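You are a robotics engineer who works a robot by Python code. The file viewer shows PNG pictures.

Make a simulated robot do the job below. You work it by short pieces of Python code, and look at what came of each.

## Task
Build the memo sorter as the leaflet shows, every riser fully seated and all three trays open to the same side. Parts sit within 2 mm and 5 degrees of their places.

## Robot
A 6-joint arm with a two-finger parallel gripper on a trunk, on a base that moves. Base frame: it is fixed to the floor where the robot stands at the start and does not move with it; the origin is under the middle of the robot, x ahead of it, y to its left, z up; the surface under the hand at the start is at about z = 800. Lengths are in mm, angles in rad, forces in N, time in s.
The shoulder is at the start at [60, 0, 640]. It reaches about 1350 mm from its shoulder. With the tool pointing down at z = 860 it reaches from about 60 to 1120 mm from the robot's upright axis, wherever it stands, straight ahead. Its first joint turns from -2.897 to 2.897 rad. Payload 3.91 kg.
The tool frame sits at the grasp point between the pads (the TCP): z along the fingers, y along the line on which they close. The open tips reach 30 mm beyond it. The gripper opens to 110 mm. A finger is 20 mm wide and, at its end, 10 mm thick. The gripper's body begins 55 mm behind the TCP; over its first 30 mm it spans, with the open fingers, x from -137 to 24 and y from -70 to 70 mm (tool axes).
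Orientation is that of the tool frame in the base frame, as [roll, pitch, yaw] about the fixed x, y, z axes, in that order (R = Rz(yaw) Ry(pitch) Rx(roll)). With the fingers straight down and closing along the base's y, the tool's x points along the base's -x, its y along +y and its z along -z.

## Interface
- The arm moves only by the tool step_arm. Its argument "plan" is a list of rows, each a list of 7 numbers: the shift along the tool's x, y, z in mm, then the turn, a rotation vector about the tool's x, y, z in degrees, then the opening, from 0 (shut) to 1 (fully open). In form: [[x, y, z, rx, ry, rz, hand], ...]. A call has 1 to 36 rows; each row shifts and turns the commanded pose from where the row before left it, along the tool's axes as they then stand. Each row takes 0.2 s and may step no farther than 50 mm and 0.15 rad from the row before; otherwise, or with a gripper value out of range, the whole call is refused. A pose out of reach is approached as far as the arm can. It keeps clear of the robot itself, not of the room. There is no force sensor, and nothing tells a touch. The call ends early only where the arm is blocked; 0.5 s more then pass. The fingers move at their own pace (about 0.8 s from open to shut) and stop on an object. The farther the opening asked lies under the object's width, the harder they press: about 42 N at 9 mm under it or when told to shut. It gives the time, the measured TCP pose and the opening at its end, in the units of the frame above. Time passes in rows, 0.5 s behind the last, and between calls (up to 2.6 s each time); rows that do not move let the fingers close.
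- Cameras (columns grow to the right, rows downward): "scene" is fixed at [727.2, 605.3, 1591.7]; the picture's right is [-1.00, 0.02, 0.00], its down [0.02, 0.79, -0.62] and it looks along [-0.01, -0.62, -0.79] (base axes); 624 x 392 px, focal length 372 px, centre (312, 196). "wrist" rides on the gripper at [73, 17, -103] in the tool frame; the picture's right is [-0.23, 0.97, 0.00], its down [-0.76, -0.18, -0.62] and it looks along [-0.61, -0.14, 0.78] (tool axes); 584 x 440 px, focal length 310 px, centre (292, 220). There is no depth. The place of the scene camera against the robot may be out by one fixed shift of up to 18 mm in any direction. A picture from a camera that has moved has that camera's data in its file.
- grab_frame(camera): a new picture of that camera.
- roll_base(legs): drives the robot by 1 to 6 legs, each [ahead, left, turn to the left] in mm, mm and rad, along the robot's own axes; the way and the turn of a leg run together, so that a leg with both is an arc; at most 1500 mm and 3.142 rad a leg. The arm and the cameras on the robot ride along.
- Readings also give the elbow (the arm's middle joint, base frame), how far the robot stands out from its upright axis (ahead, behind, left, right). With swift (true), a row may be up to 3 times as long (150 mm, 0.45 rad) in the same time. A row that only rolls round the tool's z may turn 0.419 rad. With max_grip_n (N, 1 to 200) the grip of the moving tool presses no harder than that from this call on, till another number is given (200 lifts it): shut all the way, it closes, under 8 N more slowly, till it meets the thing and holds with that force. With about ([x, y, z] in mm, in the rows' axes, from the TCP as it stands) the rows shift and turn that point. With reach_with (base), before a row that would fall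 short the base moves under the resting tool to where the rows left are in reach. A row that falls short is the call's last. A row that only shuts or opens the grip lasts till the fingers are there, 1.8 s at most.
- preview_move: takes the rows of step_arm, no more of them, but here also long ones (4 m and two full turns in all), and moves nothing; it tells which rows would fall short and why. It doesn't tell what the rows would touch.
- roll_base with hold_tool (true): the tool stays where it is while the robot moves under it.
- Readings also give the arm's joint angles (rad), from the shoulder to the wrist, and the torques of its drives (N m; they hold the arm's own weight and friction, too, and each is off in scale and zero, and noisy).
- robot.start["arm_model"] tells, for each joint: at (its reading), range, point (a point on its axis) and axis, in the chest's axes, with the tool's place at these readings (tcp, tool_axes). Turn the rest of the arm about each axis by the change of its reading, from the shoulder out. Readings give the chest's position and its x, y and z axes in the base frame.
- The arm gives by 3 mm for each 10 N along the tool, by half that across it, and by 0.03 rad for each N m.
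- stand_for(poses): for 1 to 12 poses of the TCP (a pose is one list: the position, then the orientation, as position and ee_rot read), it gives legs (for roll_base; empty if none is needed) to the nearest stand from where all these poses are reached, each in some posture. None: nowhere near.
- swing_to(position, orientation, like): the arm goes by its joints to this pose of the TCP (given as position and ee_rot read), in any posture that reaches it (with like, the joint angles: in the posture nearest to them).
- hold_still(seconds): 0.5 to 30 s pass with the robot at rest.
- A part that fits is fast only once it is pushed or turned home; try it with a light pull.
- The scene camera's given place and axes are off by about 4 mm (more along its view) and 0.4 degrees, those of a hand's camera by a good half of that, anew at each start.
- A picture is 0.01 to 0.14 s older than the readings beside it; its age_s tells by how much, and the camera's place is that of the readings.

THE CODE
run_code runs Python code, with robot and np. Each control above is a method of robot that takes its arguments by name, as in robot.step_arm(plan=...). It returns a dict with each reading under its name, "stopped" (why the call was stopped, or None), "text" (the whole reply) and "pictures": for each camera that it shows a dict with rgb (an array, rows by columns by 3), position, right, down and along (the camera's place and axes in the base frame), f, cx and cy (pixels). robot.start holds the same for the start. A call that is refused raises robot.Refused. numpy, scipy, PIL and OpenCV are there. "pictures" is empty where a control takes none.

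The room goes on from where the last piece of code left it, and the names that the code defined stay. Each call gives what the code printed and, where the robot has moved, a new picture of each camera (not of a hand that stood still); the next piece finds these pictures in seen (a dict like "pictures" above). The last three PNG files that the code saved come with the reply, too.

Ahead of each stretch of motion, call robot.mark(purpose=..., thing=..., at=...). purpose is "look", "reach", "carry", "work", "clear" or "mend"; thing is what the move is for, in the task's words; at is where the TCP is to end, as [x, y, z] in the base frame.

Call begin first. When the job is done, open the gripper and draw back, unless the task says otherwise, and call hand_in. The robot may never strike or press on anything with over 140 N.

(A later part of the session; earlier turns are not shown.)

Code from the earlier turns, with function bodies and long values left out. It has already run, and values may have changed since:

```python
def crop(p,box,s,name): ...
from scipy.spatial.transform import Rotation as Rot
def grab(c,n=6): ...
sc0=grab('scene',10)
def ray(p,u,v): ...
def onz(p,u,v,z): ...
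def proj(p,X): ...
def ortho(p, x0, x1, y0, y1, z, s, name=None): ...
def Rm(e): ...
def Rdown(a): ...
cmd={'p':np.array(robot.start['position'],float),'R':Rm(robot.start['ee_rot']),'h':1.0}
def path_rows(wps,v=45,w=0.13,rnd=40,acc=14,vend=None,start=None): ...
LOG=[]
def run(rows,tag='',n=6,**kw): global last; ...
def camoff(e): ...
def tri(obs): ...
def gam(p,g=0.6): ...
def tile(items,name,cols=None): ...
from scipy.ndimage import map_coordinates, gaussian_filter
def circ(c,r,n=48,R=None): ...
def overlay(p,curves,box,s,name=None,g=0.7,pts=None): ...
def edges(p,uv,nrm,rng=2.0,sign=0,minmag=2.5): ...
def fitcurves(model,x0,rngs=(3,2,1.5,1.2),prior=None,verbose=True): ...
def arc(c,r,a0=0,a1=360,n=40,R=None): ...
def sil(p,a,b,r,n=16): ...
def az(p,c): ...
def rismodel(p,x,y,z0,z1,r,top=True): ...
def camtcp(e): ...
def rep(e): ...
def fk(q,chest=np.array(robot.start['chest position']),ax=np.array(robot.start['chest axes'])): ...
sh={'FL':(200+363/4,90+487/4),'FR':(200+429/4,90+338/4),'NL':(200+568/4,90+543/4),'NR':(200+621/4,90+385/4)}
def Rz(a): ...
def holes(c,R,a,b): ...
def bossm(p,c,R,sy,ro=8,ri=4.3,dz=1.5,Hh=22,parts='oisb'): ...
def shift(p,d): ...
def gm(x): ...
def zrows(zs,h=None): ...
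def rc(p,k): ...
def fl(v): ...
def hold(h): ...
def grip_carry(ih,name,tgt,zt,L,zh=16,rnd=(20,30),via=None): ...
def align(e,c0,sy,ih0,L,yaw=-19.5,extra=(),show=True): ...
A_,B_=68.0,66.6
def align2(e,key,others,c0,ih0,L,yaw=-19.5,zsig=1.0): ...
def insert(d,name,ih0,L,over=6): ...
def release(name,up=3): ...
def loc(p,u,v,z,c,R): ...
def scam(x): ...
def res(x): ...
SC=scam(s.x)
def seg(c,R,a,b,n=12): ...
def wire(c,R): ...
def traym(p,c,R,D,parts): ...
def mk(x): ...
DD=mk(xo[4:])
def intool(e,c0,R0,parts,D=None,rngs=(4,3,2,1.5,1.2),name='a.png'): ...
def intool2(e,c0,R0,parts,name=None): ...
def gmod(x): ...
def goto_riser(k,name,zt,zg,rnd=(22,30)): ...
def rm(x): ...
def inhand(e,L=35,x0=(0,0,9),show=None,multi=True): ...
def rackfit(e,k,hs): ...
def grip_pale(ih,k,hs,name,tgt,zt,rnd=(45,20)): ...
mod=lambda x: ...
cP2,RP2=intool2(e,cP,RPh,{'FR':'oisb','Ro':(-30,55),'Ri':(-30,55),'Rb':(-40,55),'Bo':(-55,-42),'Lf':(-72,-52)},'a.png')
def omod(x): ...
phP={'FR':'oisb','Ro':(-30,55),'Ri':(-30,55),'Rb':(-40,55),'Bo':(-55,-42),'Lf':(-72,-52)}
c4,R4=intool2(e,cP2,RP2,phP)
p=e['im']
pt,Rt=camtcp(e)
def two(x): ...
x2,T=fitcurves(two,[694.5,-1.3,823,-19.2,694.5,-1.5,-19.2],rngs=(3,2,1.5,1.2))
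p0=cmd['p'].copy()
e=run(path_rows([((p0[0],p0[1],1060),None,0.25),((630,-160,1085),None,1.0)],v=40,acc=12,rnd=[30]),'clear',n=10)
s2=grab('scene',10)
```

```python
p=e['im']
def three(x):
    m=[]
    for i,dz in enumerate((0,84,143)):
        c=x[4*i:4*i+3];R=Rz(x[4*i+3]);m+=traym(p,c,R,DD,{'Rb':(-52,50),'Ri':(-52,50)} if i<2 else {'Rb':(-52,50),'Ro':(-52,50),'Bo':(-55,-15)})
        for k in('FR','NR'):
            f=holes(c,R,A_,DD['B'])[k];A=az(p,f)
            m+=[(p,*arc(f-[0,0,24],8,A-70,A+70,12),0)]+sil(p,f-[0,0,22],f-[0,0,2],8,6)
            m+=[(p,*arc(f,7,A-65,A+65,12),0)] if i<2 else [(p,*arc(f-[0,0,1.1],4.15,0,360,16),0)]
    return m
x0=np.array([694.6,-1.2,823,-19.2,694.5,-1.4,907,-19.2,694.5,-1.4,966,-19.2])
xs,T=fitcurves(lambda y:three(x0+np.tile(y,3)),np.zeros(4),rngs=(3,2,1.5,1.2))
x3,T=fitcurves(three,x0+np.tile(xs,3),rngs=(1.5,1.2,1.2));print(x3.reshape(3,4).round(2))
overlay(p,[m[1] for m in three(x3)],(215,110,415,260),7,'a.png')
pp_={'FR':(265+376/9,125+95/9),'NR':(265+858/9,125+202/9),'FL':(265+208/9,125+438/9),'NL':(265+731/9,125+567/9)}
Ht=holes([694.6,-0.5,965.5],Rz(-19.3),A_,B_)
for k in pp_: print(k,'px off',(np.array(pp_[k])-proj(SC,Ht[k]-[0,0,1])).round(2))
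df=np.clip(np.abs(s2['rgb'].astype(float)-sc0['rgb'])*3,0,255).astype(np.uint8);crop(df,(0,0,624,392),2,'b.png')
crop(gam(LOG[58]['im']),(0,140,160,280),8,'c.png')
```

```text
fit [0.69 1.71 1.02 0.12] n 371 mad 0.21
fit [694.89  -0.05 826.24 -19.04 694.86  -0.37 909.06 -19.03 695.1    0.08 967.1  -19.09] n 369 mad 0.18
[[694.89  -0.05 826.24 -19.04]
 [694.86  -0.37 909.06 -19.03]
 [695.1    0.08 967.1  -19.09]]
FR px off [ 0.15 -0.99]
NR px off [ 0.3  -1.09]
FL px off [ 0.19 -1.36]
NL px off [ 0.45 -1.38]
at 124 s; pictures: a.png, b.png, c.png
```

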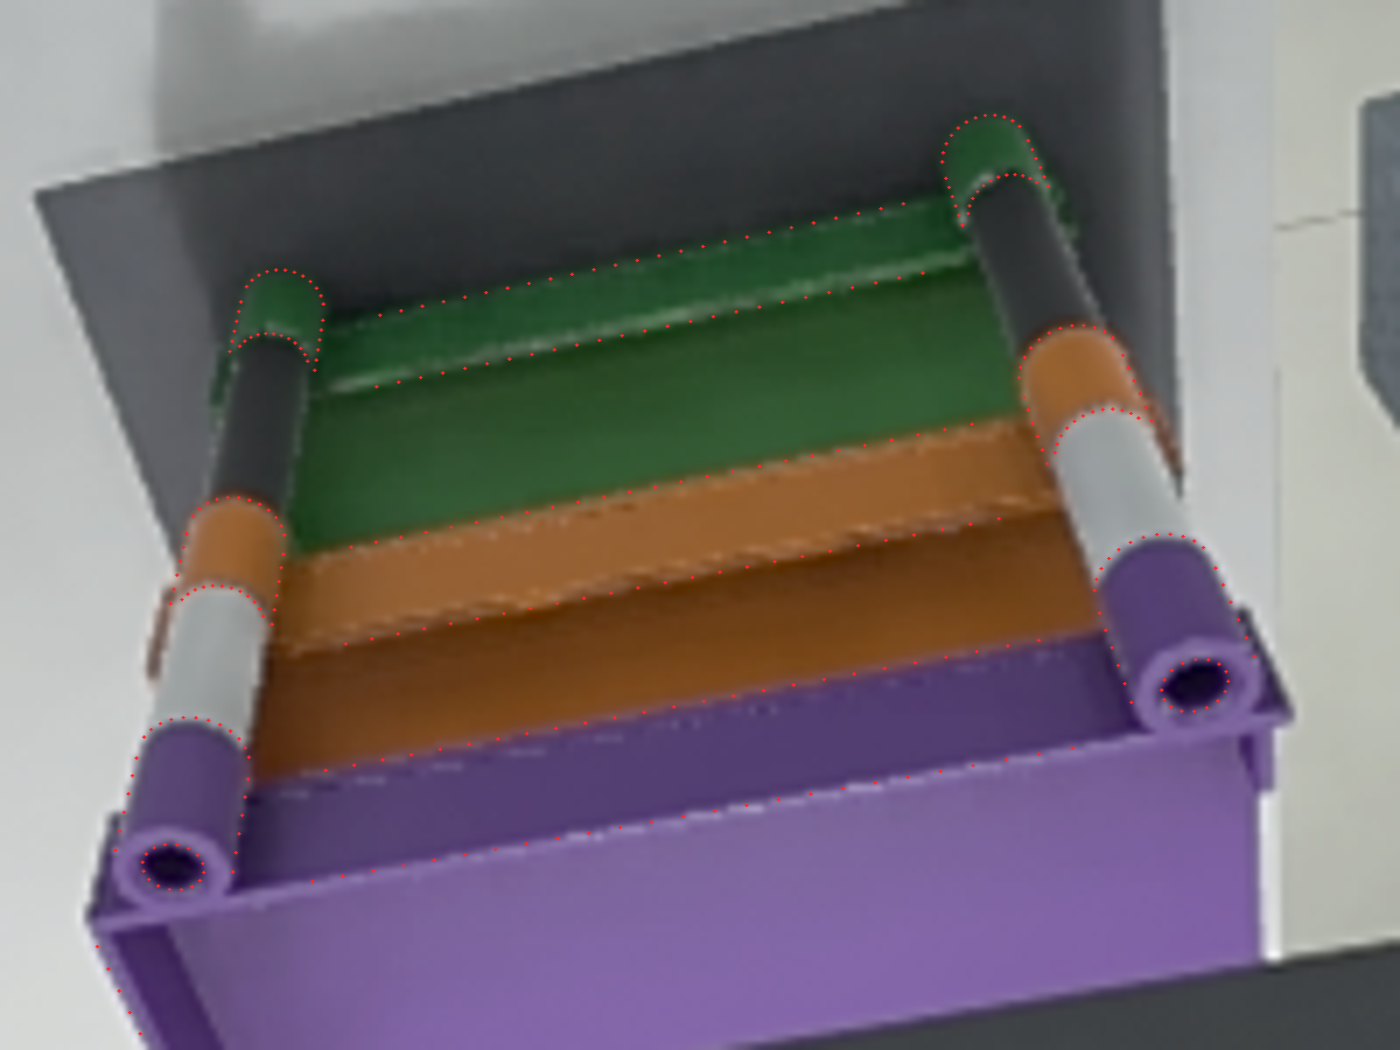

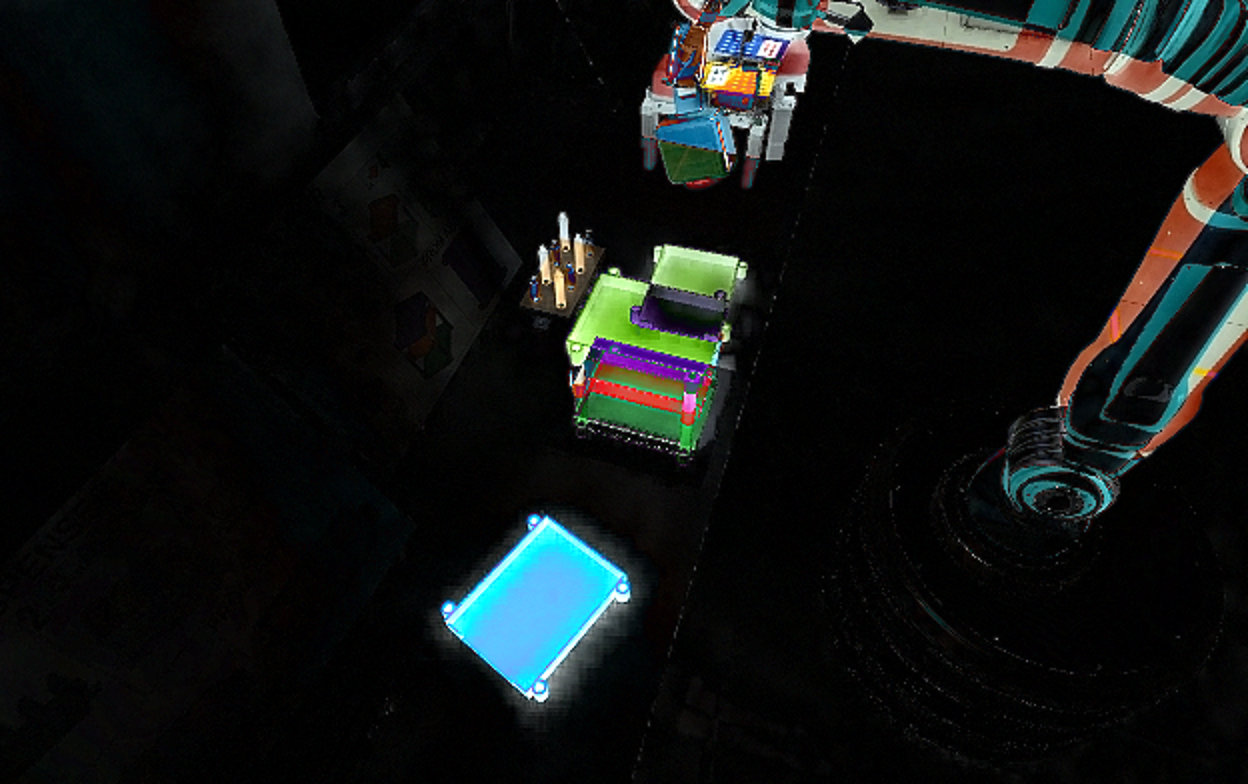

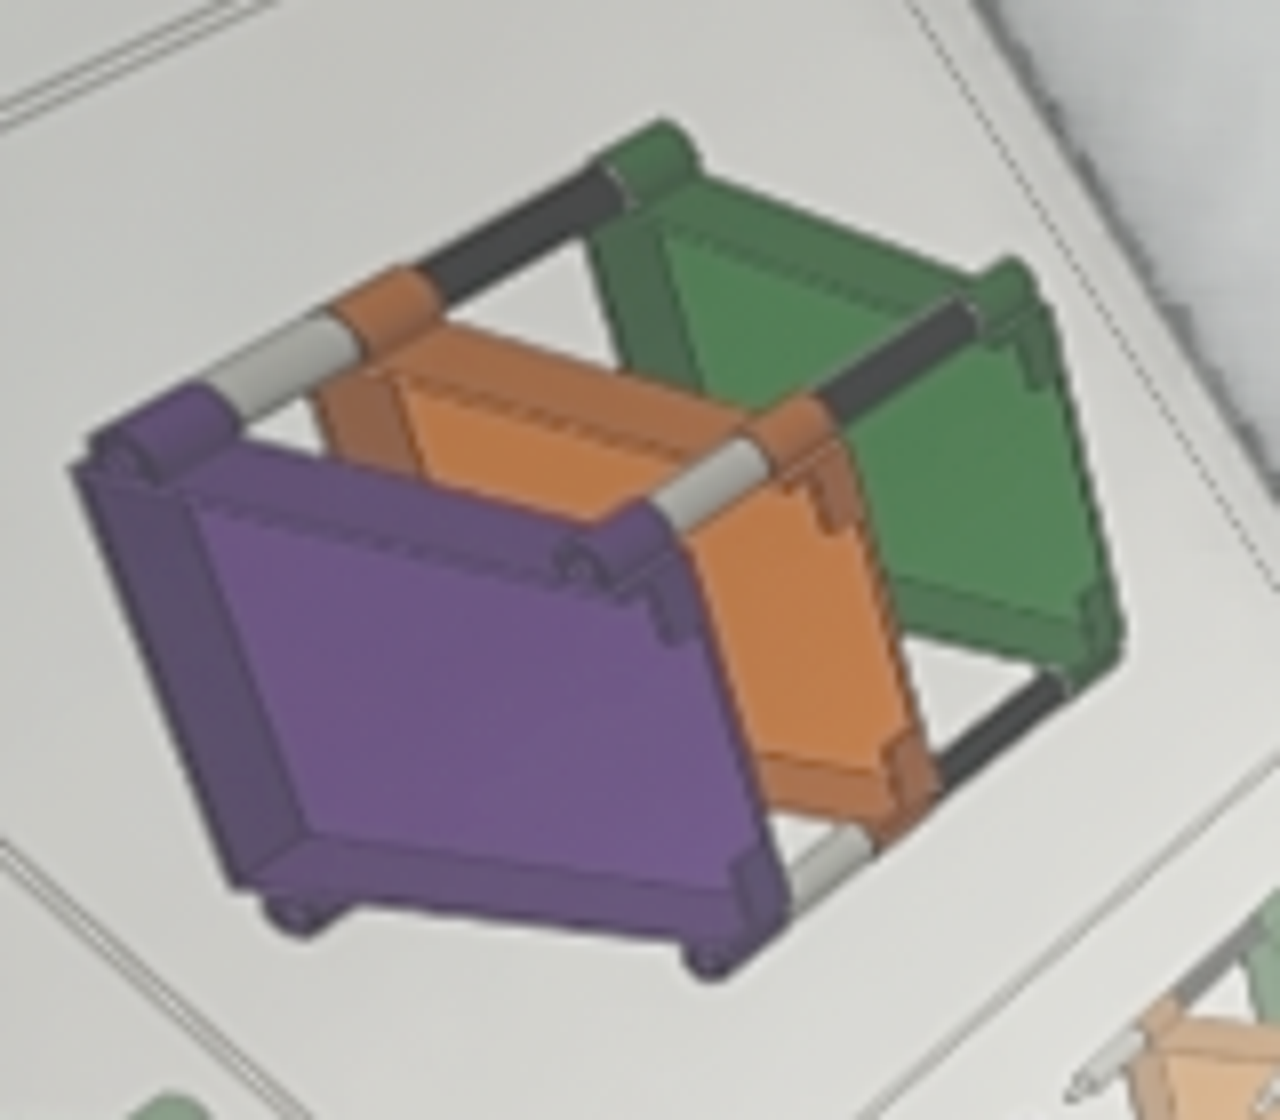

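```python
def cen(img,uv,r=2.3,ch=None):
    I=img.astype(float);I=I.sum(-1) if ch is None else I[...,ch]
    c=np.array(uv,float)
    for _ in range(6):
        g=np.mgrid[-r:r:31j,-r:r:31j];m=(g[0]/0.8)**2+g[1]**2<r*r
        v=map_coordinates(I,[c[1]+g[0]-.5,c[0]+g[1]-.5],order=3)
        w=np.clip(np.percentile(v[m],60)-v,0,None)*m
        c=c+[(w*g[1]).sum()/w.sum(),(w*g[0]).sum()/w.sum()]
    return c
op={'FR':(379,204),'NR':(836,310),'FL':(219,544),'NL':(714,670)}
for name,img,px,z,ch in (('green0',sc0['rgb'],sh,822.5,1),('orange',LOG[33]['sc']['rgb'],{k:(265+a/9,130+b/9) for k,(a,b) in op.items()},906.5,0),('purple',s2['rgb'],pp_,965.5,2)):
    Ht=holes([694.6,-0.5,z-1],Rz(-19.3),A_,B_)
    print(name,{k:(cen(img,px[k],ch=ch)-proj(SC,Ht[k])).round(2).tolist() for k in ('FR','NR','FL','NL')})
tile([(gam(LOG[53]['sc']),(280,168,305,222),14),(gam(s2),(280,168,305,222),14),(gam(LOG[53]['sc']),(332,180,357,234),14),(gam(s2),(332,180,357,234),14)],'a.png')
```

```text
green0 {'FR': [0.13, 0.24], 'NR': [0.21, 0.42], 'FL': [-0.1, 0.19], 'NL': [0.01, 0.48]}
orange {'FR': [0.29, -0.46], 'NR': [0.15, -0.7], 'FL': [0.29, -0.6], 'NL': [0.33, -0.74]}
purple {'FR': [0.2, -0.94], 'NR': [0.42, -1.02], 'FL': [0.19, -1.12], 'NL': [0.35, -1.21]}
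at 124 s; pictures: a.png
```

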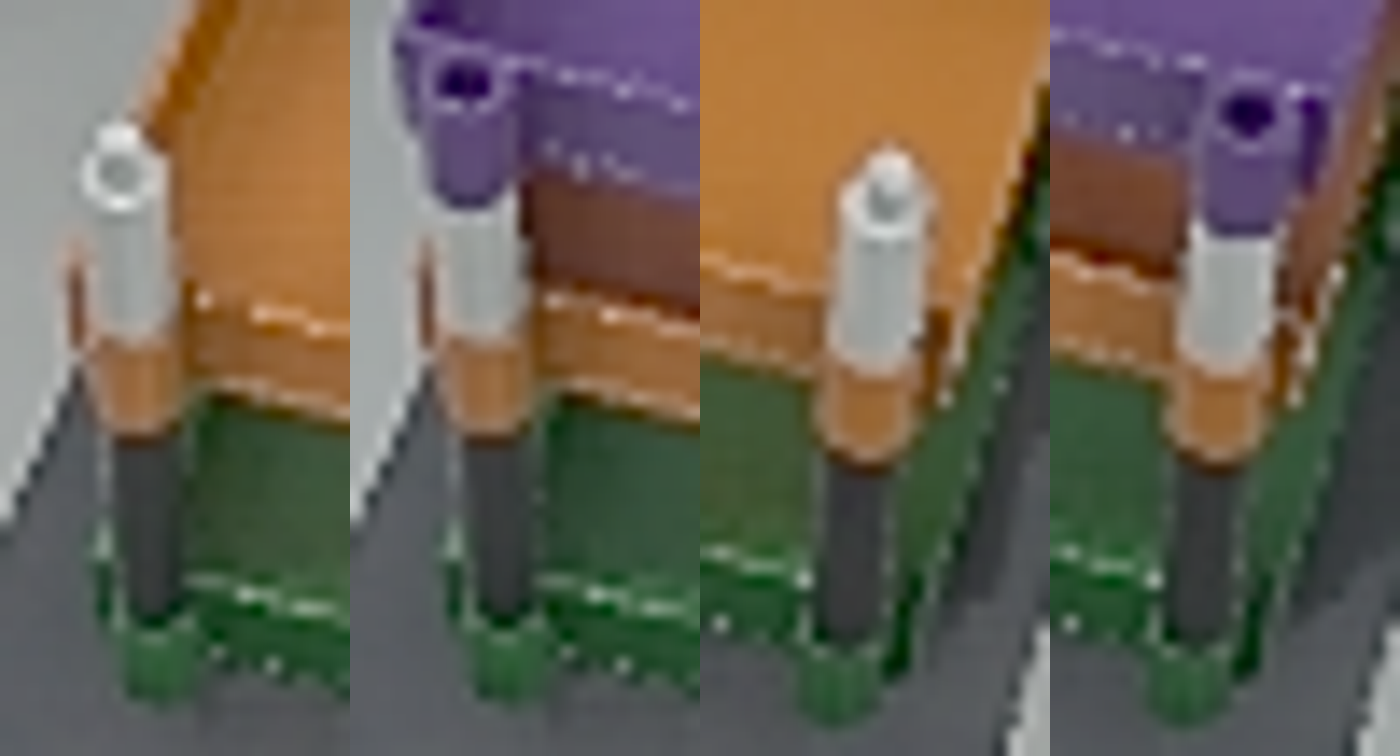

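Request:
hand_in()

```text
Handed in.
```

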